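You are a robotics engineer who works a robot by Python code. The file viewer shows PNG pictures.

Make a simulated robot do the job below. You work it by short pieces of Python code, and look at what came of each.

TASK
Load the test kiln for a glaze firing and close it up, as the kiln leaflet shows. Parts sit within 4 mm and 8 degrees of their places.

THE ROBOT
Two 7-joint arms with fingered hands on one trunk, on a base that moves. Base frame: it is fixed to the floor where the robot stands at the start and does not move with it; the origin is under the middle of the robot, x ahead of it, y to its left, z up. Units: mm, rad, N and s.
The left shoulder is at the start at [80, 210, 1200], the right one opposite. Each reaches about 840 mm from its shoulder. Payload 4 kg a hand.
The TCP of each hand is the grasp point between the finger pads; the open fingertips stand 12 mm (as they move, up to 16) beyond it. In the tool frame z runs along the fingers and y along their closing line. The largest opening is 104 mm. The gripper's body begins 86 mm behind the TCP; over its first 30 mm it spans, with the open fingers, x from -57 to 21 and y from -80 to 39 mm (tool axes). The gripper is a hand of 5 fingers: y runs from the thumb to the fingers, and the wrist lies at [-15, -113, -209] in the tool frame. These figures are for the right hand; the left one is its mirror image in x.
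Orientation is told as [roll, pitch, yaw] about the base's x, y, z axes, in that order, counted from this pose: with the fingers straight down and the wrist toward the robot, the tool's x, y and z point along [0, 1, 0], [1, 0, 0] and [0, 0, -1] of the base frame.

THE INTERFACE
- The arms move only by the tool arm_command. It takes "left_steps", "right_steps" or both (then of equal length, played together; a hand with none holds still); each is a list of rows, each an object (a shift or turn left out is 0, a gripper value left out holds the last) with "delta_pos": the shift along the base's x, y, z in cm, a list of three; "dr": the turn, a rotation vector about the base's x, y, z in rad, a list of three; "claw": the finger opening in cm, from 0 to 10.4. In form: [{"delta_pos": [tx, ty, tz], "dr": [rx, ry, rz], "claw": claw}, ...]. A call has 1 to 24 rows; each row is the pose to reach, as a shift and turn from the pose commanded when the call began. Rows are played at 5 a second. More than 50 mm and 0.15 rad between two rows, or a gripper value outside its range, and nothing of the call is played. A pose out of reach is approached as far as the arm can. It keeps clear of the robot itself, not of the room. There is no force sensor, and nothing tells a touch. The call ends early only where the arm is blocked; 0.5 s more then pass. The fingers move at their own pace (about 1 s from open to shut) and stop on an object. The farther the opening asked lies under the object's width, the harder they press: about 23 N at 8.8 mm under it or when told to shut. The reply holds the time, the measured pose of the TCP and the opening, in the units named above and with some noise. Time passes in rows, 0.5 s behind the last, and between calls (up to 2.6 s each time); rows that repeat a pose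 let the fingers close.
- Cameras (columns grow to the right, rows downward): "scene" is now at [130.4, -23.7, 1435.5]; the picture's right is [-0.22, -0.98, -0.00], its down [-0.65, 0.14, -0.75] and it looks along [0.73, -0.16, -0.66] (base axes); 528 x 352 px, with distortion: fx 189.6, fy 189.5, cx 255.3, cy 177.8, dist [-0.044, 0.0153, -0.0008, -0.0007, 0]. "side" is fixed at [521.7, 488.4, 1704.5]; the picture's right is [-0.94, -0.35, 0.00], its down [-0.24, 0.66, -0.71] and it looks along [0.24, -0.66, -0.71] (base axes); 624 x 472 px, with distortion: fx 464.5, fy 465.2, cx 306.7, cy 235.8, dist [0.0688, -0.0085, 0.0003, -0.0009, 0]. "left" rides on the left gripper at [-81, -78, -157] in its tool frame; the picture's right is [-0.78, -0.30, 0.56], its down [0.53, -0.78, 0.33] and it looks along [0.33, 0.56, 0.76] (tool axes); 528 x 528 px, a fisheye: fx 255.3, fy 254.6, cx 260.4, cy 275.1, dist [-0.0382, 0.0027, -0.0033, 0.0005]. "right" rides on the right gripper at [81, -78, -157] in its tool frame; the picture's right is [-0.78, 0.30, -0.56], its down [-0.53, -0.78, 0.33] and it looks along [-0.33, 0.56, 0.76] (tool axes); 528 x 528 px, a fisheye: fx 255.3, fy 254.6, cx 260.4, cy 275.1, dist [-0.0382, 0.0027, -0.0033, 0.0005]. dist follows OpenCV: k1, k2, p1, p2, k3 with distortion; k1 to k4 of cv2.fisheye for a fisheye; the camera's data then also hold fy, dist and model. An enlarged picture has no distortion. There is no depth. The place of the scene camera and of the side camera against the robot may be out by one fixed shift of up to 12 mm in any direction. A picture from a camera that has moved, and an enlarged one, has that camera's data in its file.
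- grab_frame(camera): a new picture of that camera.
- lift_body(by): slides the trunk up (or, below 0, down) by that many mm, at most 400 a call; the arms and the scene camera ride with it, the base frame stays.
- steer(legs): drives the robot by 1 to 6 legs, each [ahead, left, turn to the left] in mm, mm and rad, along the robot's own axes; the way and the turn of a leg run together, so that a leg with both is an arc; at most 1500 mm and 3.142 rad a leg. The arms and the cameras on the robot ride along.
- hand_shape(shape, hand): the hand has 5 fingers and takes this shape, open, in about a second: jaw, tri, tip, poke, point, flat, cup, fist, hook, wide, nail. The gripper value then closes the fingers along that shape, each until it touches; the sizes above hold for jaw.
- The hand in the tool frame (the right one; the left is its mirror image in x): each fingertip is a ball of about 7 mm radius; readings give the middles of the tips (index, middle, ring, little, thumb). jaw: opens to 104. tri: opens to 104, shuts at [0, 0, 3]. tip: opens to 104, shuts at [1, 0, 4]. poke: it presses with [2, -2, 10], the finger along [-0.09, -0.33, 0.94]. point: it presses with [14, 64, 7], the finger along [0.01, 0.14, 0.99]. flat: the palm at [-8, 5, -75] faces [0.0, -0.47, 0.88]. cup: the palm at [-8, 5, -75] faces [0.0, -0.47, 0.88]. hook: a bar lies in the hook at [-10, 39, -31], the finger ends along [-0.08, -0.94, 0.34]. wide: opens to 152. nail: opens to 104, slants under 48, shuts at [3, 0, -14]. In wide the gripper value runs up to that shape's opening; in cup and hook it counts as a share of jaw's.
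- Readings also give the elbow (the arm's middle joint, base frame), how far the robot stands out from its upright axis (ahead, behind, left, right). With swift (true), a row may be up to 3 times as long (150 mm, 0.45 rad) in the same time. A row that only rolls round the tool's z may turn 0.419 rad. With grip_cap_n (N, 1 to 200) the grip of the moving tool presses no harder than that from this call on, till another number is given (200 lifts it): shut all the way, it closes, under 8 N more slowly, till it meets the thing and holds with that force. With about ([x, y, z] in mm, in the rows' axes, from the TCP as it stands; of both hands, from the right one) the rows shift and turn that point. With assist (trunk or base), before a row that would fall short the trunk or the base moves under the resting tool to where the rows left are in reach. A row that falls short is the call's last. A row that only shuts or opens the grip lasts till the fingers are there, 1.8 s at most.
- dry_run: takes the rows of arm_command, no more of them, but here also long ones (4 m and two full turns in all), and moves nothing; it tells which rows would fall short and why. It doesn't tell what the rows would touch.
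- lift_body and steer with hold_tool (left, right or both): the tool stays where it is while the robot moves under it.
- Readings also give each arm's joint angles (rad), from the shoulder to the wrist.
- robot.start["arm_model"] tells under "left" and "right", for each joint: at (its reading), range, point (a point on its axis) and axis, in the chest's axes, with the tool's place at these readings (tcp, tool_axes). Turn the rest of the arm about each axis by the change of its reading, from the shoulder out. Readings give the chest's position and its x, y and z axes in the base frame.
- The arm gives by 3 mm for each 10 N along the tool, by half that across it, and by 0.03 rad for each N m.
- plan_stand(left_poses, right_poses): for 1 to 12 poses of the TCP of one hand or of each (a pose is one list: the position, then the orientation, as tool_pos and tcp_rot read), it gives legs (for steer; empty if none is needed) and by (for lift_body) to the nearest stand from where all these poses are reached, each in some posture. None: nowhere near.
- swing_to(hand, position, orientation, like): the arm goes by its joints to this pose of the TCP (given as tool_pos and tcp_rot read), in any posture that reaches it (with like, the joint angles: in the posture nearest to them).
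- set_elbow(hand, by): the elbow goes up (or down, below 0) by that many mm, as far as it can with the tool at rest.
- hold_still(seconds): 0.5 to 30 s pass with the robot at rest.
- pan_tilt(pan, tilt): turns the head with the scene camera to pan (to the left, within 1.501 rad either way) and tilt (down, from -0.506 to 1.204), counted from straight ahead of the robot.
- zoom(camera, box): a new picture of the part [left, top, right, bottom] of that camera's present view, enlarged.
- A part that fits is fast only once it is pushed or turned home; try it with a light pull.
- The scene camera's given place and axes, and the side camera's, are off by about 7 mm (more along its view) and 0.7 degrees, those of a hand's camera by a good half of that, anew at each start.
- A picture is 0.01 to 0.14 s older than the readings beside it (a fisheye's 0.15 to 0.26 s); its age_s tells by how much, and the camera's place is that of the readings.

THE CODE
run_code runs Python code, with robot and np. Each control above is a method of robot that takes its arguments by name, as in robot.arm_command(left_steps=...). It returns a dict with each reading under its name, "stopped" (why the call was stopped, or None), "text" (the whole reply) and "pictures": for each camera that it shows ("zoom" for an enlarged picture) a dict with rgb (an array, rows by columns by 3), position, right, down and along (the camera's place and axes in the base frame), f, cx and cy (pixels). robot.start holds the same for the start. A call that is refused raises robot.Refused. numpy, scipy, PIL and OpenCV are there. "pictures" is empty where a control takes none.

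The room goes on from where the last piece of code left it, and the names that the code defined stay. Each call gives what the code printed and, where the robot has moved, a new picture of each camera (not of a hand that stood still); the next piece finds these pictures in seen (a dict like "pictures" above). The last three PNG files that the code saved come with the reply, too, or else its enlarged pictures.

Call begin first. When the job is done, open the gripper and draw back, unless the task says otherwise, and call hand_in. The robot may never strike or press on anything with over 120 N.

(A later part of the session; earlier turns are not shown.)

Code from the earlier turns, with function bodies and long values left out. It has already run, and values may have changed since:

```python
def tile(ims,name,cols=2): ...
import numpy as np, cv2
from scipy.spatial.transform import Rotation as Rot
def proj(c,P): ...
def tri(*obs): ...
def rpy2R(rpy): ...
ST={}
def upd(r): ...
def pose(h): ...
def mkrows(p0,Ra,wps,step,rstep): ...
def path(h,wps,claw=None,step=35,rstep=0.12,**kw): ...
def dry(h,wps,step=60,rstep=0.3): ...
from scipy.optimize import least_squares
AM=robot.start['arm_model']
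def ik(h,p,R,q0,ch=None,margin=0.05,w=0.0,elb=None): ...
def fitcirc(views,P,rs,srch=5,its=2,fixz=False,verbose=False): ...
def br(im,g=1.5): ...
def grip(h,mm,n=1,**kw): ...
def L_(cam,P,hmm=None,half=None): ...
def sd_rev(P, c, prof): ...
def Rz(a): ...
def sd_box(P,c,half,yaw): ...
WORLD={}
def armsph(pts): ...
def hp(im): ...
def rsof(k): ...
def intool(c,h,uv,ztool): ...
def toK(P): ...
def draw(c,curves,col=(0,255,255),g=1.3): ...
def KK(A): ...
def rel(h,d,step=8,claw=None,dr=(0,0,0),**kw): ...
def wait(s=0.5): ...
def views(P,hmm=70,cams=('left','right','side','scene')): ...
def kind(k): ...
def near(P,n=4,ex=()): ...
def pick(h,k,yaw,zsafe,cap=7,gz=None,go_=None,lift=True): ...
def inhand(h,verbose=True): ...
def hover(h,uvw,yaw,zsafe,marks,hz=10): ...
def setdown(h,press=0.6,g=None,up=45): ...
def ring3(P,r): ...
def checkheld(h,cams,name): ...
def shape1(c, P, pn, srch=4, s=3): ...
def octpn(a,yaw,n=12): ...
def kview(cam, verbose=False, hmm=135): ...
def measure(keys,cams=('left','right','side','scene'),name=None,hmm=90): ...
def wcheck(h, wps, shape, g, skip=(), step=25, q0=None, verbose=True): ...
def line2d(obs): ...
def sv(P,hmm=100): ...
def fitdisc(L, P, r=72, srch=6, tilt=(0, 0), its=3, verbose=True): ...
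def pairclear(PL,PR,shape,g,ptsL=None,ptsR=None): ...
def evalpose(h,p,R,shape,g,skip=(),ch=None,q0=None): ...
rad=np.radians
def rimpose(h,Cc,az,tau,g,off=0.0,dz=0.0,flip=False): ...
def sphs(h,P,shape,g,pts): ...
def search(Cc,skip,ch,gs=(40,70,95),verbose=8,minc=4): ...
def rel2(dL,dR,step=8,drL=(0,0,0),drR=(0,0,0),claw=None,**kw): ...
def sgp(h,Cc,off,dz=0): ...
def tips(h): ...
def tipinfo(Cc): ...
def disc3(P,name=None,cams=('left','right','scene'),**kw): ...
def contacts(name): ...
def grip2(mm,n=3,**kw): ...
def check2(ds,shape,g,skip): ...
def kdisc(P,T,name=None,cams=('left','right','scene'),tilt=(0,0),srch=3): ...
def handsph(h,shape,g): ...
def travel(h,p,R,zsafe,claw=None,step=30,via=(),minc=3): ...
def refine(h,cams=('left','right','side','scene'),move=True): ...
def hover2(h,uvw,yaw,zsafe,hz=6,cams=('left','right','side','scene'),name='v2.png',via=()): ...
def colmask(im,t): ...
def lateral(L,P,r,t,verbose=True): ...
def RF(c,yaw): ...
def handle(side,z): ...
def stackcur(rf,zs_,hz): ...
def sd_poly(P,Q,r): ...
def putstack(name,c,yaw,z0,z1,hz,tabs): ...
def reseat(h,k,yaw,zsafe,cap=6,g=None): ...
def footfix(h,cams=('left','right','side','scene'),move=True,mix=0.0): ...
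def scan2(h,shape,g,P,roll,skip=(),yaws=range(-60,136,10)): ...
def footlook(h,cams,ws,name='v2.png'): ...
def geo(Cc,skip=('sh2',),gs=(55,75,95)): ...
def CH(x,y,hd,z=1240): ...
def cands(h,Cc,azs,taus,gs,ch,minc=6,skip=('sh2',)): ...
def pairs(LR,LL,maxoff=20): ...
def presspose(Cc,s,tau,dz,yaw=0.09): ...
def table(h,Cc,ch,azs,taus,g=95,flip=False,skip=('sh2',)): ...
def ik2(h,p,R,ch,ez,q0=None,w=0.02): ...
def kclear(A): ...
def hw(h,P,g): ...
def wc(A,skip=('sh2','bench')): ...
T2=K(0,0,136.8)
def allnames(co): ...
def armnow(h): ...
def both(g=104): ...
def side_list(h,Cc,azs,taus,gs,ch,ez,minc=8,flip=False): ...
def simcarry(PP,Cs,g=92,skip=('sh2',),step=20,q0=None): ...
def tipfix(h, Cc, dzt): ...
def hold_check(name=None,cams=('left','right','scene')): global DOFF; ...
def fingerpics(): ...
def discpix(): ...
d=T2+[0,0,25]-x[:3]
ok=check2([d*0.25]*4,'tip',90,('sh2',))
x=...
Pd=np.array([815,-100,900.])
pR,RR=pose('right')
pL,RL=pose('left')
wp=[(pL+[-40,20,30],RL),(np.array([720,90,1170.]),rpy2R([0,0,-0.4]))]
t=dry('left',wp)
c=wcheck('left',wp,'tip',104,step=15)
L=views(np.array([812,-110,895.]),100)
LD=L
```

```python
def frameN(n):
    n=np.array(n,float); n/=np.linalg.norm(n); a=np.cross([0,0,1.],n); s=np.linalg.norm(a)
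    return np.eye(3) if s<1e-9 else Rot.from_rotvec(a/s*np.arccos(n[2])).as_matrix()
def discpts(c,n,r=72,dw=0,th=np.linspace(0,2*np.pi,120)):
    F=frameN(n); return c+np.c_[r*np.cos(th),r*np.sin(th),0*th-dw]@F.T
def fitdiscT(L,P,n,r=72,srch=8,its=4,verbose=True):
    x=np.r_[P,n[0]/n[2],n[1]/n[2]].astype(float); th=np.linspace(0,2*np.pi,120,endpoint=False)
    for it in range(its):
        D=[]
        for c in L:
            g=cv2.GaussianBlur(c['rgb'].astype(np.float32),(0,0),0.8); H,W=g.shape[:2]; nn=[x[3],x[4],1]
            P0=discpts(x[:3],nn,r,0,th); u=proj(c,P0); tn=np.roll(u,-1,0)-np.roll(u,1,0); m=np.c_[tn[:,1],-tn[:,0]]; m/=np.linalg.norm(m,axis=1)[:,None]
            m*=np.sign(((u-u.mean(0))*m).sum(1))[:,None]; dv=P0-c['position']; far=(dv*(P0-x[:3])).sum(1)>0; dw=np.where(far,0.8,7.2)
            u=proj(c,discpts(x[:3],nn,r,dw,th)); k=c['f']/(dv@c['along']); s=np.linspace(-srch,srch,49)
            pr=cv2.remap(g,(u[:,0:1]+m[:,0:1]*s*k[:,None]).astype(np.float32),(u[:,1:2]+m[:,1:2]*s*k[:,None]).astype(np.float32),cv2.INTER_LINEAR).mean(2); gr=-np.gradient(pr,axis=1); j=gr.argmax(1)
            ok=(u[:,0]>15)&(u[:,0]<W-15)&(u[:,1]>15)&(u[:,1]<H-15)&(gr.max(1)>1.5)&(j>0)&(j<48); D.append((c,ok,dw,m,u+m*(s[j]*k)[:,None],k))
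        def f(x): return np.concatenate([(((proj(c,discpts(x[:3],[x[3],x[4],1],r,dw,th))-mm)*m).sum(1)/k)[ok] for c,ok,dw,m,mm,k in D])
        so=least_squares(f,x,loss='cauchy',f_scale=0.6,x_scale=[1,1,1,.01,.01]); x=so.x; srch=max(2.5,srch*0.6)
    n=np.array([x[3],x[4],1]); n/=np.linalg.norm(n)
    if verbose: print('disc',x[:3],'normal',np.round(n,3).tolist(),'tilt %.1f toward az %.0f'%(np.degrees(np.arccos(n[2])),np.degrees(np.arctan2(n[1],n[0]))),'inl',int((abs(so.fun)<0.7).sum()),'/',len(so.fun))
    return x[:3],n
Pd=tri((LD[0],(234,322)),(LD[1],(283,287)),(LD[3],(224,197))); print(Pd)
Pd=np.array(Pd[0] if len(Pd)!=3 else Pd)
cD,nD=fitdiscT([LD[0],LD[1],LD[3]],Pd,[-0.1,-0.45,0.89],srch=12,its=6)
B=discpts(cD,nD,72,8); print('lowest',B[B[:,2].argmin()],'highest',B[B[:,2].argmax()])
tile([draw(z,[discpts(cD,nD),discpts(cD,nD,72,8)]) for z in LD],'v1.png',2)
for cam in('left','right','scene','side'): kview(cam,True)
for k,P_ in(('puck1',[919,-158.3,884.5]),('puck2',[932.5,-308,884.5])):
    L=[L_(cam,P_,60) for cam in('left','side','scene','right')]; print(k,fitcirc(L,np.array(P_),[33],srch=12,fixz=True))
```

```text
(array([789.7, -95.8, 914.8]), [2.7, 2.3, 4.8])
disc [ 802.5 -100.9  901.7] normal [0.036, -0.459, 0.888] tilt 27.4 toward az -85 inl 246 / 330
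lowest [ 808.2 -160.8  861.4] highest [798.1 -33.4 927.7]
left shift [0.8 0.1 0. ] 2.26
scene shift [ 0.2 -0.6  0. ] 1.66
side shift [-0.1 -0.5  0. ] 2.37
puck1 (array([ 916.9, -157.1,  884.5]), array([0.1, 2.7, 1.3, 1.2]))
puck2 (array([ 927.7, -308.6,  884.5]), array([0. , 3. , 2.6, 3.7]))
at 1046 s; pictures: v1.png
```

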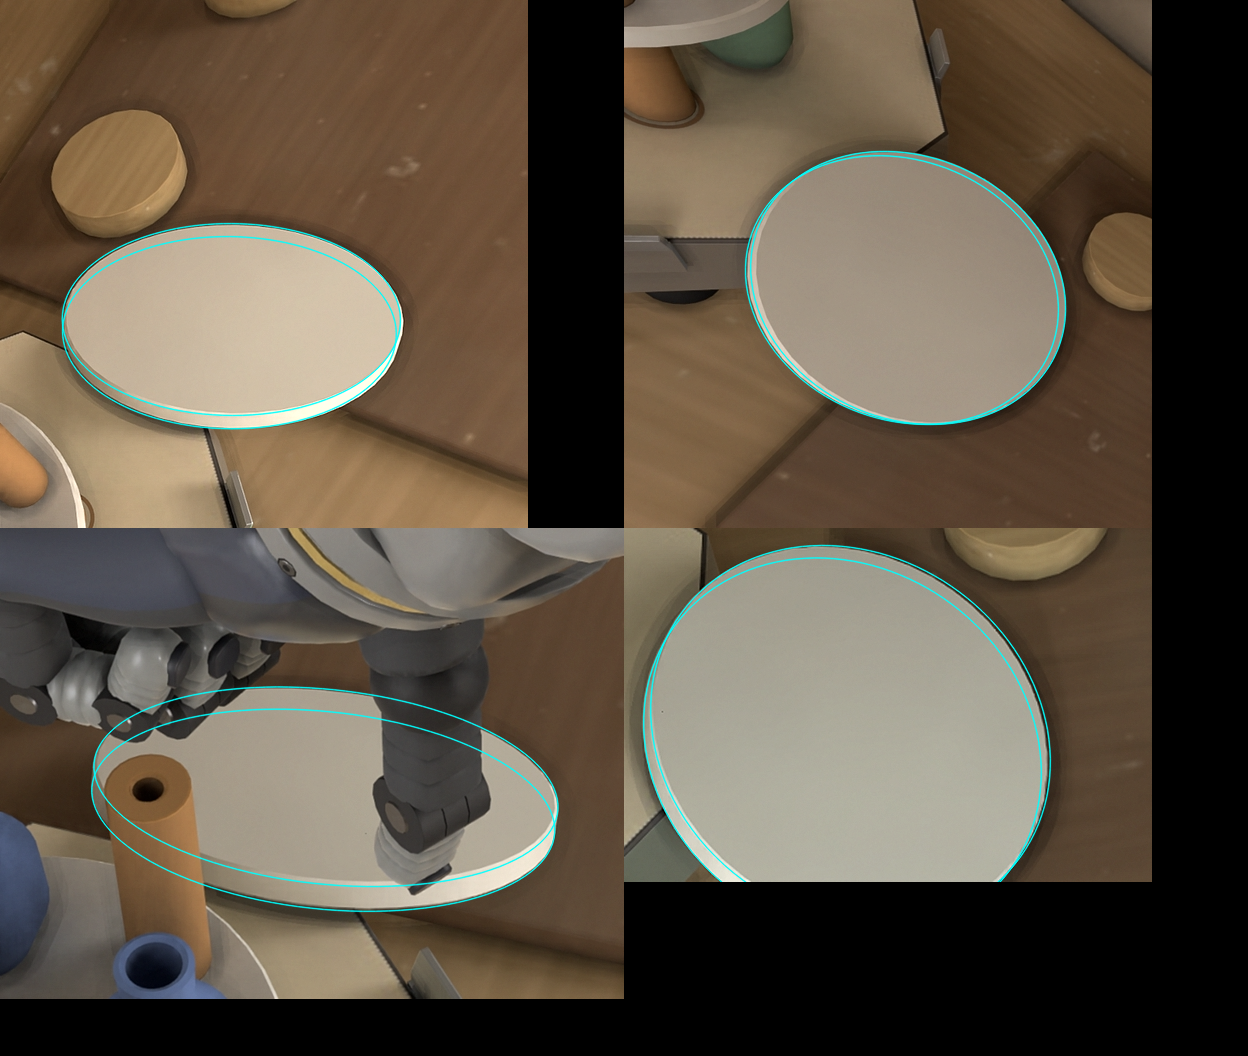

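```python
for sh_,g in(('tri',15),('tri',35),('tri',55),('jaw',35)):
    S=handsph('right',sh_,g); print(sh_,g,np.round(S[:58]).astype(int).tolist() if g==35 else np.round(S[[0,1,2,4,6,8,11,45,46,47,48,50]]).astype(int).tolist())
def hookpose(h,c,n,az,theta,g,depth,lat=0,dz=0):
    # c: centre of the top face, n: its normal. The finger tips' middles lie `depth` inside the rim and just under the underside
    F=frameN(n); e=np.array([np.cos(az),np.sin(az),0]); up=np.array([0,0,1.])
    z=-e*np.cos(theta)-up*np.sin(theta); y=e*np.sin(theta)-up*np.cos(theta); R=F@np.c_[np.cross(y,z),y,z]
    tip=np.array(c)+F@(e*(72-depth)+np.cross(up,e)*lat+up*(-8-7.2+dz))
    return tip-R@[0,g/2+7.3,4.2],R
for h,az in(('left',5),('right',185)):
  for th in(25,35,45,55,65):
    g=23/np.cos(rad(th))-15+8; o=[]
    for c,n in((cD,nD),(cD+[0,0,45],[0,0,1]),(T2,[0,0,1])):
        P=hookpose(h,c,n,rad(az),rad(th),g,10); S=handsph(h,'tri',g); A=np.c_[S[:,:3]@P[1].T+P[0],S[:,3]]
        sols=[]
        for q0 in([0.7,1.4,-1.1,1.7,1.1,-1.5,0.7],[0.7,1.4,-1.1,1.7,1.1,-1.5,-2.4],[0.7,1.4,-1.1,1.7,1.1,-1.5,2.6]):
            q,e,pts=ik2(h,*P,None,1220,np.array(q0)); rg=np.array(AM[h]['range']); sols.append((round(e),-round(np.min(np.r_[q-rg[:,0],rg[:,1]-q]),2),np.round(q,1).tolist(),wc(armsph(pts),())))
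        o.append((wc(A,()),min(sols)))
    print(h,th,round(g)); [print('     ',k) for k in o]
```

```text
tri 15 [[9, 14, 4, 7], [9, 18, -2, 8], [10, 22, -9, 8], [10, 25, -18, 8], [11, 30, -35, 8], [12, 30, -46, 9], [13, 30, -80, 10], [-45, -5, -70, 7], [0, -16, 2, 8], [0, -20, -7, 9], [0, -24, -17, 10], [0, -27, -29, 11]]
tri 35 [[9, 24, 4, 7], [9, 28, -2, 8], [10, 32, -9, 8], [10, 32, -9, 8], [10, 34, -18, 8], [11, 36, -26, 8], [11, 37, -35, 8], [11, 37, -35, 8], [12, 35, -46, 9], [12, 34, -58, 9], [12, 32, -69, 10], [13, 30, -80, 10], [-9, 24, 4, 7], [-9, 32, -2, 8], [-9, 38, -9, 8], [-9, 38, -9, 8], [-9, 42, -18, 8], [-9, 45, -26, 8], [-9, 48, -35, 8], [-9, 48, -35, 8], [-9, 44, -46, 9], [-9, 39, -58, 9], [-9, 35, -69, 10], [-9, 30, -80, 10], [-28, 27, -38, 8], [-28, 19, -39, 8], [-28, 10, -40, 8], [-28, 2, -41, 8], [-28, 27, -38, 8], [-28, 27, -53, 9], [-28, 28, -67, 10], [-28, 28, -82, 10], [-28, 2, -41, 8], [-28, -2, -50, 8], [-28, -5, -60, 7], [-45, 27, -48, 8], [-45, 19, -49, 8], [-45, 10, -50, 8], [-45, 2, -51, 8], [-45, 27, -48, 8], [-45, 27, -59, 9], [-45, 28, -71, 10], [-45, 28, -82, 10], [-45, 2, -51, 8], [-45, -2, -60, 8], [-45, -5, -70, 7], [0, -26, 2, 8], [0, -29, -7, 9], [0, -33, -17, 10], [0, -33, -17, 10], [0, -34, -29, 11], [0, -35, -40, 11], [0, -37, -52, 12], [0, -37, -52, 13], [1, -34, -65, 14], [2, -31, -77, 16], [3, -28, -90, 17], [8, 22, -88, 15]]
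tri 55 [[9, 34, 4, 7], [9, 38, -2, 8], [10, 42, -9, 8], [10, 43, -18, 8], [11, 44, -35, 8], [12, 40, -46, 9], [13, 30, -80, 10], [-45, -5, -70, 7], [0, -36, 2, 8], [0, -38, -7, 9], [0, -41, -17, 10], [0, -41, -29, 11]]
jaw 35 [[6, 24, 4, 7], [7, 28, -2, 8], [7, 32, -9, 8], [7, 32, -9, 8], [8, 34, -18, 8], [9, 36, -26, 8], [10, 37, -35, 8], [10, 37, -35, 8], [10, 35, -46, 9], [11, 34, -58, 9], [12, 32, -69, 10], [13, 30, -80, 10], [-11, 24, 4, 7], [-11, 32, -2, 8], [-11, 38, -9, 8], [-11, 38, -9, 8], [-10, 42, -18, 8], [-10, 45, -26, 8], [-10, 48, -35, 8], [-10, 48, -35, 8], [-10, 44, -46, 9], [-10, 39, -58, 9], [-9, 35, -69, 10], [-9, 30, -80, 10], [-27, 24, 0, 7], [-27, 32, -6, 8], [-27, 38, -13, 8], [-27, 38, -13, 8], [-28, 41, -22, 8], [-28, 44, -30, 8], [-28, 46, -39, 8], [-28, 46, -39, 8], [-28, 42, -49, 9], [-28, 38, -60, 9], [-29, 34, -70, 10], [-29, 30, -80, 10], [-43, 24, -12, 7], [-44, 28, -18, 8], [-44, 32, -25, 8], [-44, 32, -25, 8], [-44, 34, -34, 8], [-45, 36, -42, 8], [-46, 37, -51, 8], [-46, 37, -51, 8], [-46, 35, -58, 9], [-47, 34, -66, 9], [-47, 32, -73, 10], [-48, 30, -80, 10], [0, -26, 2, 8], [0, -29, -7, 9], [0, -33, -17, 10], [0, -33, -17, 10], [0, -34, -29, 11], [0, -35, -40, 11], [0, -37, -52, 12], [0, -37, -52, 13], [1, -34, -65, 14], [2, -31, -77, 16]]
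left 25 18
      ((-62.5, 'ledge'), (20, -0.02, [-0.2, 1.3, -2.5, 0.1, -0.8, 1.8, -2.6], (-41.2, 'ledge')))
      ((-50.8, 'poster'), (0, -0.23, [0.1, 1.4, -2.0, 0.3, -1.1, 1.8, -2.7], (-53.7, 'poster')))
      ((-77.1, 'poster'), (0, -0.02, [0.4, 1.6, -1.9, 0.3, 2.0, -2.0, 0.1], (-80.0, 'poster')))
left 35 21
      ((-23.5, 'ledge'), (0, -0.07, [-0.2, 1.4, -2.5, 0.2, 2.2, -1.7, 0.6], (-26.4, 'ledge')))
      ((-11.9, 'poster'), (0, -0.38, [0.3, 1.4, -1.7, 0.7, -1.4, 1.6, -2.5], (-14.7, 'poster')))
      ((-38.2, 'poster'), (0, -0.08, [0.6, 1.6, -1.5, 0.7, -1.5, 1.9, -2.8], (-41.0, 'poster')))
left 45 26
      ((19.3, 'puck1'), (0, -0.39, [-0.0, 1.5, -2.2, 0.7, -1.3, 1.6, -2.3], (16.6, 'ledge')))
      ((29.6, 'tab3'), (0, -0.59, [0.4, 1.6, -1.9, 1.0, -1.3, 1.4, -2.3], (28.3, 'poster')))
      ((-5.2, 'l1'), (0, -0.27, [0.8, 1.6, -1.6, 1.0, -1.4, 1.7, -2.7], (2.0, 'poster')))
left 55 33
      ((21.6, 'puck1'), (0, -0.37, [0.1, 1.4, -1.9, 0.9, 1.4, -1.6, 1.1], (63.2, 'ledge')))
      ((36.5, 'kiln'), (0, -0.58, [0.5, 1.5, -1.7, 1.3, 1.5, -1.4, 1.0], (74.7, 'poster')))
      ((-5.2, 'l1'), (0, -0.22, [0.9, 1.5, -1.3, 1.3, -1.8, 1.8, -2.6], (48.5, 'poster')))
left 65 47
      ((25.0, 'puck1'), (0, -0.39, [0.2, 1.4, -1.9, 1.2, 1.2, -1.6, 1.2], (83.5, 'l2')))
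      ((36.8, 'kiln'), (0, -0.64, [0.6, 1.5, -1.7, 1.5, 1.3, -1.4, 1.2], (92.2, 'l2')))
      ((-5.3, 'l1'), (0, -0.35, [1.0, 1.5, -1.3, 1.5, -1.8, 1.7, -2.5], (99.2, 'poster')))
right 25 18
      ((24.1, 'bench'), (0, -0.42, [0.0, 1.4, -2.1, 1.8, 0.5, -0.8, -0.8], (108.0, 'st_t11')))
      ((51.1, 'tab2'), (0, -0.61, [-0.2, 1.4, -1.9, 1.7, 0.9, -1.4, -1.3], (128.8, 'st_t11')))
      ((2.9, 'v2'), (0, -0.38, [-0.7, 1.5, -1.4, 1.0, 0.9, -1.6, -1.7], (195.0, 'l2')))
right 35 21
      ((26.5, 'bench'), (0, -0.52, [0.1, 1.4, -2.0, 1.7, 0.9, -0.7, -1.2], (109.4, 'st_t11')))
      ((50.9, 'tab2'), (0, -0.62, [-0.2, 1.4, -1.8, 1.6, 1.1, -1.4, -1.5], (123.4, 'st_t11')))
      ((2.9, 'v2'), (0, -0.35, [-0.8, 1.5, -1.3, 0.8, 1.0, -1.7, -1.8], (191.4, 'l2')))
right 45 26
      ((27.1, 'bench'), (0, -0.6, [0.2, 1.4, -2.0, 1.6, 1.3, -0.7, -1.7], (104.8, 'st_t11')))
      ((50.7, 'tab2'), (0, -0.6, [-0.2, 1.4, -1.7, 1.5, 1.3, -1.4, -1.7], (121.9, 'st_t11')))
      ((2.8, 'v2'), (0, -0.29, [-0.8, 1.5, -1.1, 0.6, 1.0, -1.7, -2.0], (187.0, 'l2')))
right 55 33
      ((27.1, 'bench'), (0, -0.66, [0.1, 1.4, -1.9, 1.5, 1.7, -0.8, -2.1], (99.7, 'st_t11')))
      ((50.3, 'tab2'), (0, -0.55, [-0.2, 1.4, -1.7, 1.3, 1.5, -1.5, -1.9], (124.2, 'st_t11')))
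      ((2.7, 'v2'), (0, -0.22, [-1.0, 1.5, -0.5, 0.3, 0.6, -1.8, -2.2], (183.0, 'l2')))
right 65 47
      ((27.1, 'bench'), (0, -0.61, [0.1, 1.4, -1.9, 1.3, 2.0, -1.0, -2.4], (96.6, 'st_t11')))
      ((49.1, 'tab2'), (0, -0.46, [-0.2, 1.5, -1.6, 1.1, 1.7, -1.5, -2.0], (112.7, 'l2')))
      ((2.7, 'v2'), (16, -0.02, [-1.0, 1.6, -0.0, 0.1, 0.2, -1.8, -2.3], (158.7, 'poster')))
at 1046 s; pictures: none, as the robot has not moved
```

```python
def sd_tdisc(P,c,n): F=frameN(n); return sd_rev((P-c)@F,np.array([0,0,-8.]),[(0,72),(8,72)])
WORLD['sh2']=(sd_tdisc,cD.copy(),nD.copy())
WORLD['board']=(sd_box,np.array([840,-400,855.]),np.array([180,318,5.5]),0.083)
WORLD['puck1']=(sd_rev,np.array([917.5,-157.5,860.5]),[(0,35),(24,35)])
def edgepose(h,c,n,az,theta,depth,dz):
    # the middle between the tips lies `depth` inside the rim, dz over the mid-plane
    F=frameN(n); e=np.array([np.cos(az),np.sin(az),0]); up=np.array([0,0,1.])
    z=-e*np.cos(theta)-up*np.sin(theta); y=e*np.sin(theta)-up*np.cos(theta); R=F@np.c_[np.cross(y,z),y,z]
    return np.array(c)+F@(e*(72-depth)+up*(-4+dz))-R@[0,-0.5,3.5],R
def hws(h,P,shape,g): S=handsph(h,shape,g); return np.c_[S[:,:3]@P[1].T+P[0],S[:,3]]
EG={'right':dict(shape='tri',th=28,depth=17,dz=0,go=27,gc=11),'left':dict(shape='tip',th=50,depth=29,dz=-2,go=42,gc=28)}
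def EP(h,c,n,az,back=0,up=0): E=EG[h]; return edgepose(h,c,n,rad(az),rad(E['th']),E['depth']-back,E['dz']+up)
for h,azs,ez in(('right',(175,180,185,190),1150),('left',(-5,0,5,10),1220)):
    E=EG[h]
    for az in azs:
        o=[]
        for back in(0,12,24):
            P=EP(h,cD,nD,az,back); A=hws(h,P,E['shape'],E['go']); o.append((wc(A,('sh2','bench')),wc(A,[k for k in WORLD if k!='sh2'])[0]))
        P=EP(h,cD,nD,az); q,e,pts=ik2(h,*P,None,ez,np.array(ST[h+'_joint angles'])); print(h,az,o,wc(armsph(pts),()),round(e),np.round(q,1).tolist())
print('pair',[round((np.linalg.norm(A[:,None,:3]-B[None,:,:3],axis=2)-A[:,None,3]-B[None,:,3]).min()) for A,B in[(hws('left',EP('left',cD,nD,3),'tip',42),hws('right',EP('right',cD,nD,183),'tri',27))]])
for h,azs,ez in(('right',(205,209,213,217),1200),('left',(27,31,35,39),1260)):
    E=EG[h]
    for az in azs:
        P=EP(h,T2,[0,0,1],az); q,e,pts=ik2(h,*P,None,ez,np.array(ST[h+'_joint angles'])); print('kiln',h,az,[wc(hws(h,P,E['shape'],g),('sh2',)) for g in(E['gc'],E['go'])],wc(armsph(pts),()),round(e),np.round(q,1).tolist())
```

```text
right 175 [((13.7, 'board'), 7.0), ((14.6, 'board'), 7.0), ((15.6, 'board'), 7.0)] (75.4, 'st_t11') 0 [0.1, 1.2, -1.9, 1.7, 0.6, -1.0, -1.1]
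right 180 [((10.5, 'board'), 7.0), ((10.9, 'board'), 7.0), ((11.4, 'board'), 7.0)] (71.4, 'st_body') 0 [0.1, 1.2, -1.9, 1.8, 0.6, -1.0, -1.2]
right 185 [((7.3, 'board'), 7.0), ((7.2, 'board'), 7.0), ((7.2, 'board'), 7.0)] (72.2, 'st_body') 0 [0.2, 1.2, -1.9, 1.8, 0.5, -0.9, -1.2]
right 190 [((4.1, 'board'), 7.0), ((3.6, 'board'), 7.0), ((3.1, 'board'), 7.0)] (77.3, 'st_body') 0 [0.2, 1.2, -2.0, 1.8, 0.5, -0.8, -1.3]
left -5 [((5.4, 'puck1'), 3.2), ((2.4, 'puck1'), 5.1), ((1.4, 'puck1'), 5.1)] (40.6, 'ledge') 0 [0.0, 1.4, -2.0, 0.8, 1.5, -1.6, 0.8]
left 0 [((9.9, 'board'), 3.2), ((9.4, 'board'), 5.1), ((9.0, 'board'), 5.1)] (40.9, 'ledge') 0 [0.0, 1.4, -2.0, 0.8, 1.5, -1.6, 0.9]
left 5 [((12.5, 'board'), 3.2), ((12.5, 'board'), 5.1), ((12.5, 'board'), 5.1)] (41.9, 'ledge') 0 [0.1, 1.4, -1.9, 0.8, 1.5, -1.6, 1.0]
left 10 [((15.0, 'board'), 3.2), ((15.6, 'board'), 5.1), ((16.2, 'board'), 5.1)] (43.6, 'ledge') 0 [0.1, 1.4, -1.9, 0.9, 1.5, -1.6, 1.1]
pair [52]
kiln right 205 [(3.4, 'v2'), (7.1, 'v2')] (190.7, 'l2') 12 [-1.7, 1.6, 1.7, 1.3, -1.6, -1.1, 3.0]
kiln right 209 [(5.5, 'v2'), (9.2, 'v2')] (190.4, 'l2') 0 [-1.7, 1.5, 1.5, 1.3, -1.4, -1.2, 3.0]
kiln right 213 [(6.3, 'l2'), (8.9, 'l2')] (188.8, 'l2') 0 [-1.7, 1.4, 1.4, 1.3, -1.2, -1.3, 2.9]
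kiln right 217 [(2.8, 'l2'), (5.5, 'l2')] (187.3, 'l2') 0 [-1.7, 1.4, 1.4, 1.3, -1.2, -1.3, 2.8]
kiln left 27 [(3.6, 'l1'), (6.6, 'l1')] (39.8, 'poster') 0 [0.9, 1.6, -1.5, 1.2, 1.6, -1.7, 0.9]
kiln left 31 [(7.2, 'l1'), (10.1, 'l1')] (43.4, 'poster') 0 [0.9, 1.6, -1.5, 1.2, 1.6, -1.7, 0.9]
kiln left 35 [(10.8, 'l1'), (13.7, 'l1')] (47.4, 'poster') 0 [1.0, 1.6, -1.5, 1.2, 1.6, -1.7, 1.0]
kiln left 39 [(11.2, 'v1'), (14.7, 'v1')] (51.7, 'poster') 0 [1.0, 1.6, -1.5, 1.3, 1.6, -1.7, 1.1]
at 1046 s; pictures: none, as the robot has not moved
```

```python
upd(robot.hand_shape(shape='tri',hand='right')); grip('right',27,4,grip_cap_n=200); wait(); print(ST['right_fingertips'],ST['right_finger_gap'])
P=EP('right',cD,nD,180,55,8)
wp=[(np.array([720,-230,1060.]),rpy2R([-0.4,0,1.0])),(np.array([700,-170,1000.]),rpy2R([-0.9,0,1.6])),(P[0]+[-5,-15,45],P[1]),P]
t=dry('right',wp); print(t[:60]); c=wcheck('right',wp,'tri',27,step=12)
if c>12 and 'every row' in t:
    path('right',wp,step=20); wait(); print(pose('right')[0]-P[0],ST['right_joint angles'],ST['right_elbow'],ST['chest position'])
```

```text
[[9.2, 20.7, 3.7], [-8.9, 20.4, 4.5], [-25.1, -7.5, -54.7], [-35.2, -8.1, -61.8], [0.3, -20.5, 2.7]] 26.1
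every row is in reach
right fingertips at the last pose, as 
clearance (19.6, 'board', [689.0, -104.0, 910.0]) joint margin 0.25 q [-0.1, 1.53, -2.19, 1.92, 0.55, -0.91, -0.58] elbow [ 694. -407. 1252.]
[ 1.   0.4 -1.7] [-0.103, 1.543, -2.183, 1.927, 0.56, -0.913, -0.578] [693.7, -408.2, 1253.3] [335.9, -175.9, 1249.0]
at 1056 s; pictures: scene, right, side
```

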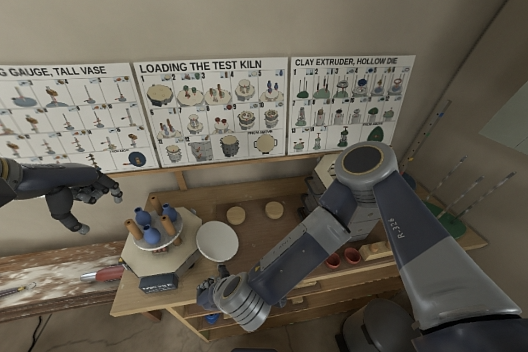

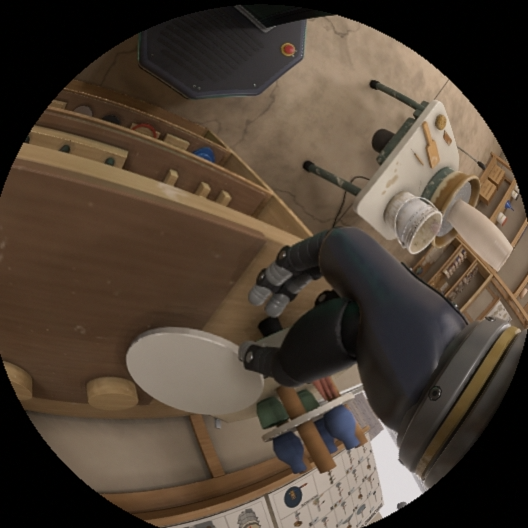

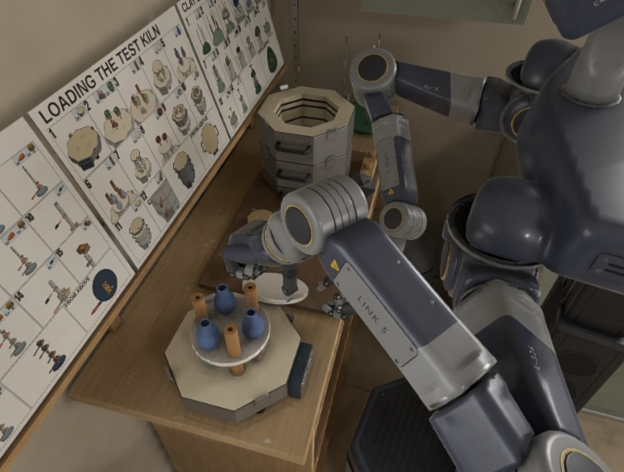

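```python
grip('left',42,3,grip_cap_n=200)
P=EP('left',cD,nD,3,24)
wp=[(np.array([770,-60,1160.]),rpy2R([0,0,-0.1])),(np.array([860,-130,1080.]),Rot.from_rotvec(0.5*Rot.from_matrix(P[1]@rpy2R([0,0,0]).T).as_rotvec()).as_matrix()@rpy2R([0,0,0])),(P[0]+nD*70+[-10,0,10],P[1])]
t=dry('left',wp); print(t[:60]); c=wcheck('left',wp,'tip',42,step=12)
def both(gl=None,gr=None,skip=('sh2','bench')):
    A=np.vstack([hws('left',pose('left'),ST['left_shape'],gl or ST['left_finger_gap']),armnow('left')]); B=np.vstack([hws('right',pose('right'),ST['right_shape'],gr or ST['right_finger_gap']),armnow('right')])
    print('pair',round((np.linalg.norm(A[:,None,:3]-B[None,:,:3],axis=2)-A[:,None,3]-B[None,:,3]).min()),'L',wc(A,skip),kclear(A),'R',wc(B,skip),'elbows',ST['left_elbow'],ST['right_elbow'],'chest',ST['chest position'][2])
if c>15 and 'every row' in t:
    path('left',wp,step=22); wait(); print(pose('left')[0]-wp[-1][0],ST['left_joint angles']); both()
    L=views(cD,100,cams=('left','right','scene','side')); cD,nD=fitdiscT(L,cD,nD,srch=4); WORLD['sh2']=(sd_tdisc,cD.copy(),nD.copy())
    tile([draw(z,[discpts(cD,nD)]) for z in L],'v1.png',2)
```

```text
every row is in reach
left fingertips at the last pose, as n
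clearance (39.5, 'poster', [864.0, -127.0, 970.0]) joint margin 0.0 q [-0.05, 1.6, -2.01, 0.7, 1.67, -1.72, 0.88] elbow [ 732.    1. 1266.]
[ 0.6 -0.1  1.6] [0.002, 1.492, -1.696, 0.74, 1.36, -1.845, 0.892]
pair 129 L (39.7, 'poster') (74.0, 'kiln') R (19.4, 'board') elbows [734.1, 15.0, 1226.4] [693.9, -409.3, 1250.7] chest 1250.5
disc [ 802.7 -100.6  901.8] normal [0.03, -0.457, 0.889] tilt 27.3 toward az -86 inl 259 / 380
at 1064 s; pictures: scene, left, side, v1.png
```

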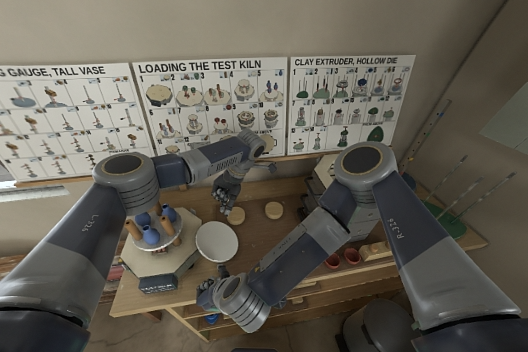

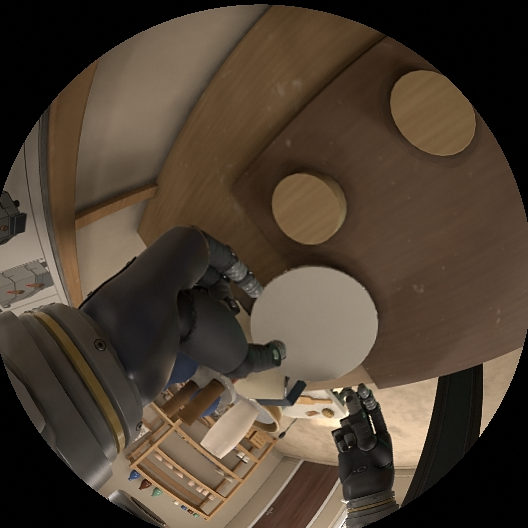

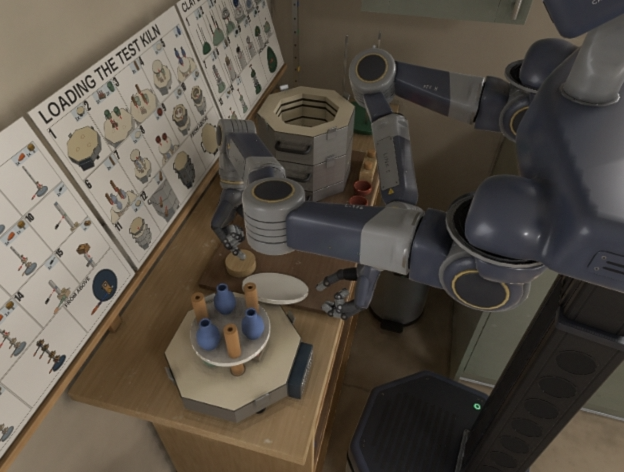

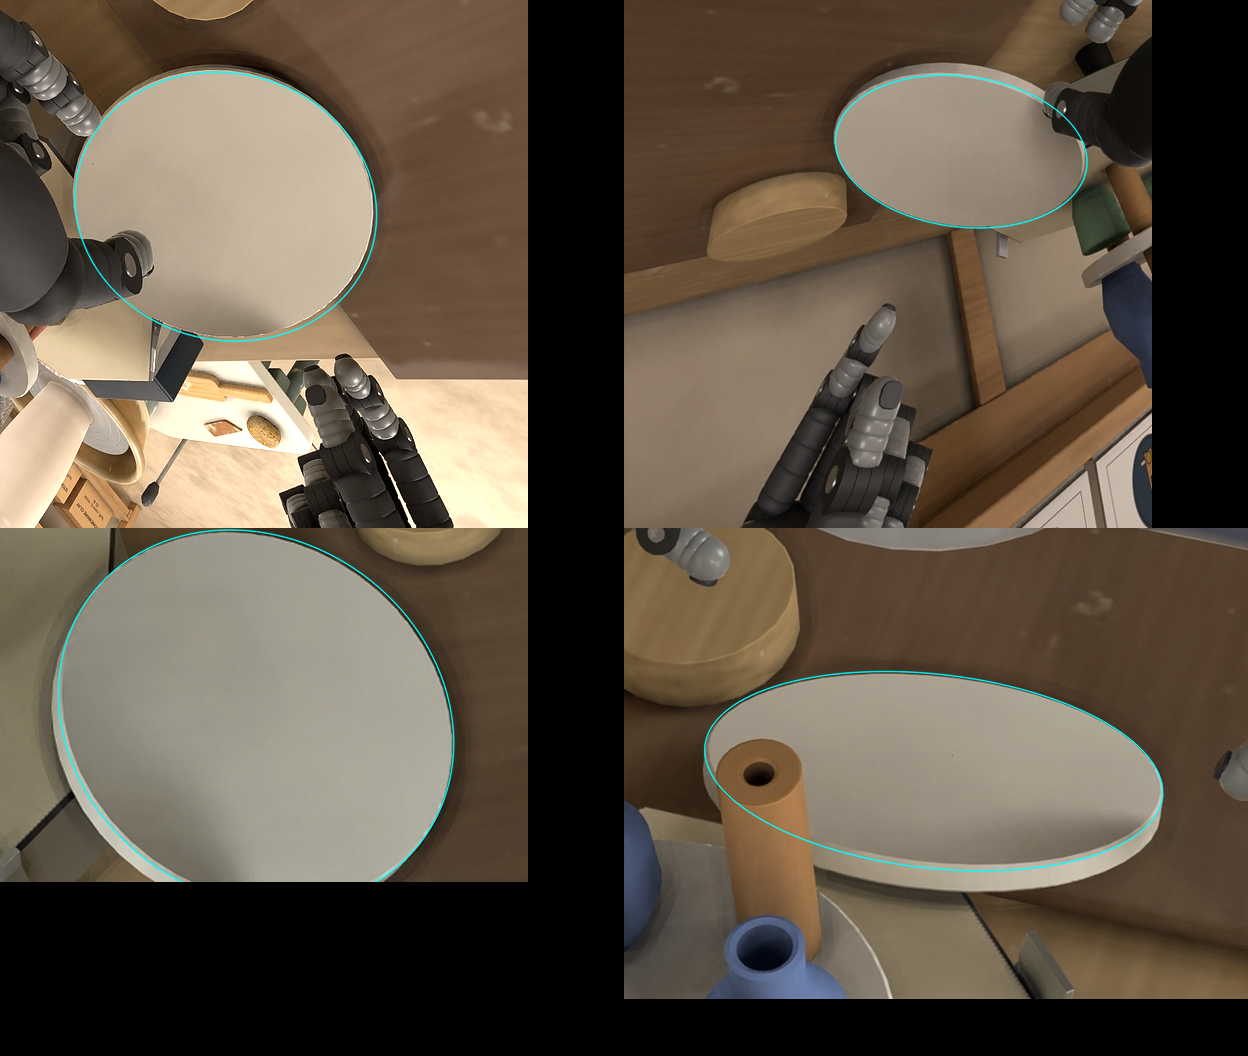

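```python
from scipy.spatial.transform import Slerp
def interp_poses(seq,step=15,rstep=0.08):
    out=[]
    for (a,Ra),(b,Rb) in zip(seq[:-1],seq[1:]):
        rv=Rot.from_matrix(Rb@Ra.T).as_rotvec(); n=int(max(1,np.ceil(np.linalg.norm(b-a)/step),np.ceil(np.linalg.norm(rv)/rstep)))
        for i in range(1,n+1): out.append((a+(b-a)*i/n,Rot.from_rotvec(rv*i/n).as_matrix()@Ra))
    return out
def simform(PP,seq,shapes,skip=('sh2','bench'),objS=None,step=25,rstep=0.12,ch=None,q0=None,every=1):
    q={h:np.array(ST[h+'_joint angles']) if q0 is None else q0[h] for h in PP}
    if q0 is None:
      for h in PP:
        p0,Ra=pose(h)
        for p,R in mkrows(p0,Ra,[PP[h]],6,0.05): q[h],e,pts=ik(h,p,R,q[h],ch,margin=0.0)
    c0,Rd0=seq[0]
    for i,(c,Rd) in enumerate([seq[0]]+interp_poses(seq,step,rstep)):
        o=[]; AA=[]; M=Rd@Rd0.T
        for h in PP:
            p=c+M@(PP[h][0]-c0); R=M@PP[h][1]; q2,e,pts=ik(h,p,R,q[h],ch,margin=0.0); A=np.vstack([hws(h,(p,R),*shapes[h]),armsph(pts)]); AA.append(A); rg=np.array(AM[h]['range']); m=np.r_[q2-rg[:,0],rg[:,1]-q2]
            o.append(f'{h[0]} dq{abs(q2-q[h]).max():.2f} q4 {q2[3]:.2f} q6 {q2[5]:.2f} mg{m.min():.2f}(j{m.argmin()%7+1}) {wc(A,skip)} e{e:.0f}'); q[h]=q2
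        A,B=AA
        if i%every==0: print(c.round(),' | '.join(o),round((np.linalg.norm(A[:,None,:3]-B[None,:,:3],axis=2)-A[:,None,3]-B[None,:,3]).min()),'' if objS is None else wc(np.c_[objS[:,:3]@Rd.T+c,objS[:,3]],skip))
    return q
DS=np.c_[discpts(np.zeros(3),[0,0,1],68,4,np.linspace(0,6.28,40)),np.full(40,4.)]
Rd0=frameN(nD); half=Rot.from_rotvec(Rot.from_matrix(Rd0).as_rotvec()*0.5).as_matrix()
SEQ=[(cD,Rd0),(cD+[0,-6,14],Rd0),(cD+[0,-22,32],half),(np.array([803,-130,955.]),np.eye(3)),(np.array([805,-135,1000.]),Rz(rad(15))),(np.array([810,-130,1082.]),Rz(rad(31))),(T2+[0,0,25],Rz(rad(31))),(T2,Rz(rad(31)))]
PP={'left':EP('left',cD,nD,3),'right':EP('right',cD,nD,180)}
q=simform(PP,SEQ,{'left':('tip',28),'right':('tri',11)},objS=DS); print(q)
```

```text
[ 803. -101.  902.] l dq0.00 q4 0.85 q6 -1.72 mg0.29(j6) (16.0, 'board') e0 | r dq0.00 q4 1.76 q6 -0.75 mg0.35(j3) (16.2, 'board') e0 61 (-0.2, 'kiln')
[ 803. -107.  916.] l dq0.03 q4 0.85 q6 -1.74 mg0.26(j6) (26.1, 'puck1') e0 | r dq0.04 q4 1.81 q6 -0.75 mg0.37(j3) (30.2, 'board') e0 61 (14.8, 'kiln')
[ 803. -115.  925.] l dq0.08 q4 0.94 q6 -1.70 mg0.31(j6) (29.4, 'puck1') e0 | r dq0.18 q4 1.80 q6 -0.81 mg0.36(j3) (39.0, 'board') e0 61 (19.5, 'kiln')
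[ 803. -123.  934.] l dq0.07 q4 1.01 q6 -1.65 mg0.36(j6) (32.5, 'puck1') e0 | r dq0.16 q4 1.78 q6 -0.89 mg0.36(j3) (47.3, 'board') e0 61 (22.6, 'kiln')
[ 803. -126.  944.] l dq0.08 q4 1.08 q6 -1.60 mg0.40(j6) (40.0, 'puck1') e0 | r dq0.15 q4 1.74 q6 -0.98 mg0.37(j3) (55.8, 'board') e0 61 (25.9, 'kiln')
[ 803. -130.  955.] l dq0.07 q4 1.14 q6 -1.56 mg0.45(j6) (49.1, 'puck1') e0 | r dq0.12 q4 1.69 q6 -1.09 mg0.36(j2) (63.9, 'tab2') e0 61 (29.5, 'kiln')
[ 804. -132.  970.] l dq0.09 q4 1.17 q6 -1.58 mg0.42(j6) (55.8, 'poster') e0 | r dq0.08 q4 1.77 q6 -1.05 mg0.31(j2) (78.6, 'tab2') e0 61 (44.2, 'kiln')
[ 804. -133.  985.] l dq0.09 q4 1.19 q6 -1.61 mg0.40(j6) (57.4, 'poster') e0 | r dq0.09 q4 1.83 q6 -1.01 mg0.26(j2) (90.6, 'kiln') e0 61 (59.1, 'kiln')
[ 805. -135. 1000.] l dq0.09 q4 1.22 q6 -1.64 mg0.37(j6) (59.6, 'poster') e0 | r dq0.11 q4 1.89 q6 -0.96 mg0.20(j2) (102.7, 'kiln') e0 61 (66.8, 'sh1')
[ 806. -134. 1020.] l dq0.07 q4 1.24 q6 -1.67 mg0.33(j6) (58.7, 'poster') e0 | r dq0.12 q4 1.92 q6 -0.93 mg0.14(j2) (117.4, 'kiln') e0 61 (74.1, 'sh1')
[ 808. -132. 1041.] l dq0.07 q4 1.26 q6 -1.71 mg0.30(j6) (53.6, 'poster') e0 | r dq0.14 q4 1.94 q6 -0.90 mg0.09(j2) (134.2, 'kiln') e0 61 (75.3, 'l2')
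[ 809. -131. 1062.] l dq0.07 q4 1.27 q6 -1.74 mg0.26(j6) (49.1, 'poster') e0 | r dq0.16 q4 1.95 q6 -0.89 mg0.05(j2) (151.1, 'kiln') e0 61 (75.0, 'l2')
[ 810. -130. 1082.] l dq0.07 q4 1.28 q6 -1.78 mg0.23(j6) (45.1, 'poster') e0 | r dq0.17 q4 1.95 q6 -0.89 mg0.02(j2) (165.5, 'l2') e0 61 (78.3, 'l2')
[ 810. -108. 1082.] l dq0.06 q4 1.30 q6 -1.78 mg0.22(j6) (42.8, 'poster') e0 | r dq0.09 q4 1.89 q6 -0.92 mg0.04(j2) (143.6, 'l2') e0 61 (58.0, 'l2')
[ 811.  -85. 1082.] l dq0.06 q4 1.31 q6 -1.79 mg0.22(j6) (40.4, 'poster') e0 | r dq0.08 q4 1.84 q6 -0.94 mg0.06(j2) (121.9, 'l2') e0 61 (39.9, 'l2')
[ 811.  -63. 1082.] l dq0.05 q4 1.32 q6 -1.79 mg0.21(j6) (38.0, 'poster') e0 | r dq0.08 q4 1.77 q6 -0.97 mg0.08(j2) (100.4, 'l2') e0 61 (26.7, 'l2')
[ 812.  -40. 1082.] l dq0.05 q4 1.32 q6 -1.80 mg0.21(j6) (35.7, 'poster') e0 | r dq0.08 q4 1.70 q6 -0.99 mg0.10(j2) (79.5, 'l2') e0 61 (24.7, 'l2')
[ 812.  -18. 1082.] l dq0.05 q4 1.32 q6 -1.80 mg0.21(j6) (23.1, 'v3') e0 | r dq0.07 q4 1.63 q6 -1.02 mg0.13(j2) (59.5, 'l2') e0 61 (26.2, 'l2')
[ 813.    5. 1082.] l dq0.06 q4 1.30 q6 -1.80 mg0.20(j6) (17.9, 'v3') e0 | r dq0.08 q4 1.55 q6 -1.04 mg0.15(j2) (41.3, 'l2') e0 61 (27.0, 'l1')
[ 813.   27. 1082.] l dq0.06 q4 1.29 q6 -1.81 mg0.20(j6) (7.0, 'l1') e0 | r dq0.08 q4 1.47 q6 -1.06 mg0.18(j2) (27.4, 'l2') e0 61 (24.6, 'l1')
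[ 814.   50. 1082.] l dq0.06 q4 1.27 q6 -1.81 mg0.20(j6) (5.3, 'l1') e0 | r dq0.09 q4 1.38 q6 -1.08 mg0.20(j2) (17.6, 'l2') e0 61 (24.5, 'l1')
[ 814.   72. 1082.] l dq0.06 q4 1.24 q6 -1.81 mg0.20(j6) (13.9, 'l1') e0 | r dq0.09 q4 1.29 q6 -1.11 mg0.23(j2) (15.6, 'l2') e0 61 (24.7, 'l3')
[ 814.   72. 1057.] l dq0.05 q4 1.25 q6 -1.76 mg0.24(j6) (9.9, 'l1') e0 | r dq0.04 q4 1.29 q6 -1.06 mg0.28(j2) (6.7, 'v2') e0 61 (0.6, 'l3')
{'left': array([ 1. ,  1.5, -1.4,  1.3,  1.5, -1.8,  1. ]), 'right': array([-0.5,  1.9, -2. ,  1.3,  1.6, -1.1, -1.9])}
at 1064 s; pictures: none, as the robot has not moved
```

```python
upd(robot.set_elbow(hand='right',by=-90)); wait(); print(ST['right_joint angles']); both()
def tipsD(h,c,n):
    p,R=pose(h); F=np.array(ST[h+'_fingertips']); T=(p+F@R.T-c)@frameN(n); idx=[0,1,4] if ST[h+'_shape']=='tri' else [0,4]
    return np.round(np.c_[72-np.hypot(T[idx,0],T[idx,1]),T[idx,2]+4,np.degrees(np.arctan2(T[idx,1],T[idx,0]))],1).tolist()
P=EP('right',cD,nD,180,36,1); path('right',[P],step=6); wait(); print('depth, height over mid-plane, az',tipsD('right',cD,nD),pose('right')[0]-P[0])
E_=cD+frameN(nD)@[-72,0,-4]
L=views(E_,45,cams=('left','right','side','scene')); tile([draw(z,[discpts(cD,nD),discpts(cD,nD,72,8)]) for z in L],'v1.png',2)
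```

```text
[0.052, 1.257, -1.983, 1.927, 0.51, -1.086, -0.906]
pair 129 L (40.0, 'poster') (74.0, 'kiln') R (19.5, 'board') elbows [732.5, 15.1, 1233.5] [676.1, -456.7, 1166.0] chest 1250.8
depth, height over mid-plane, az [[-28.8, -17.0, -175.0], [-28.0, -17.0, 174.7], [-10.0, 19.9, 180.0]] [ 0.4 -0.1  0.9]
at 1067 s; pictures: scene, right, side, v1.png
```

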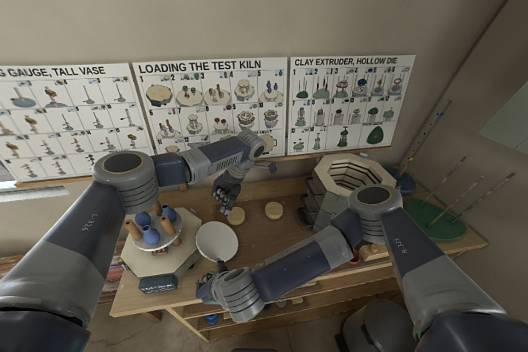

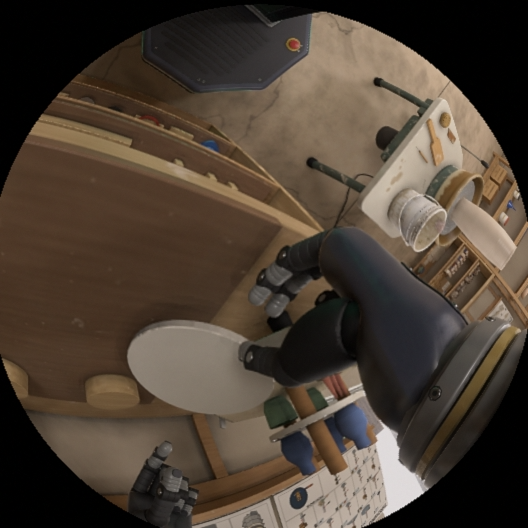

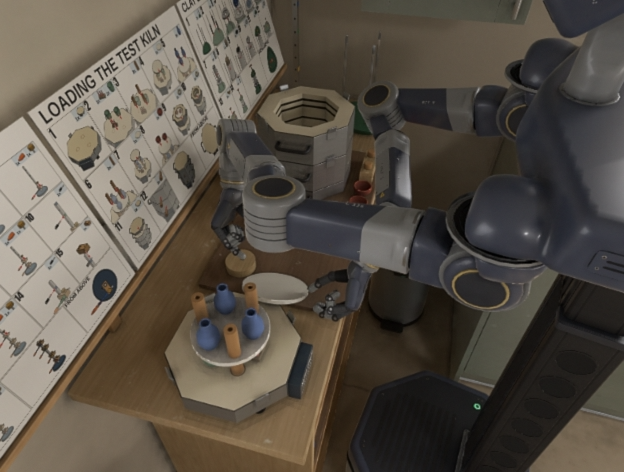

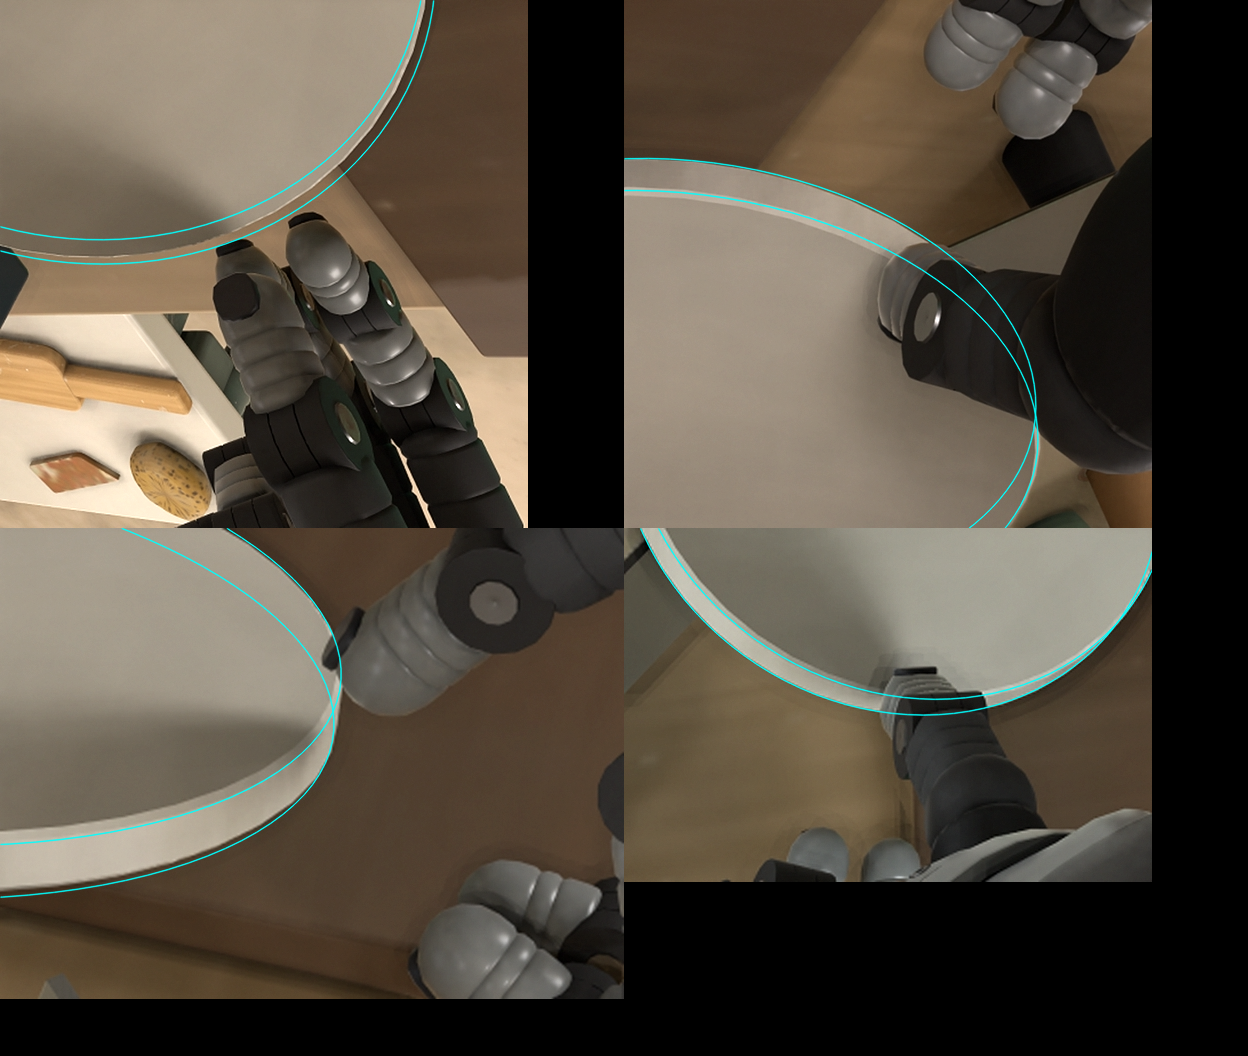

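```python
P=EP('right',cD,nD,180,0,0); path('right',[P],step=5); wait(); print('R',tipsD('right',cD,nD))
P=EP('left',cD,nD,3,24,0); wp=[(P[0]+nD*30,P[1]),P]; c=wcheck('left',wp,'tip',42,step=6)
if c>3:
    path('left',wp,step=7); wait(); print('L',tipsD('left',cD,nD)); both()
E_=cD+frameN(nD)@[72,4,-4]
L=views(E_,45,cams=('left','right','side','scene')); tile([draw(z,[discpts(cD,nD),discpts(cD,nD,72,8)]) for z in L],'v1.png',2)
```

```text
R [[5.2, -20.2, -173.5], [5.7, -20.3, 170.8], [24.1, 16.6, 178.4]]
clearance (5.1, 'sh2', [872.0, -95.0, 898.0]) joint margin 0.19 q [0.04, 1.38, -1.78, 0.69, 1.33, -1.68, 0.85] elbow [ 731.   27. 1197.]
L [[-16.2, -21.2, 2.8], [26.2, 15.8, 2.0]]
pair 78 L (11.1, 'board') (36.0, 'kiln') R (10.0, 'board') elbows [730.3, 34.6, 1194.4] [677.7, -458.4, 1173.1] chest 1250.8
at 1073 s; pictures: scene, right, left, side, v1.png
```

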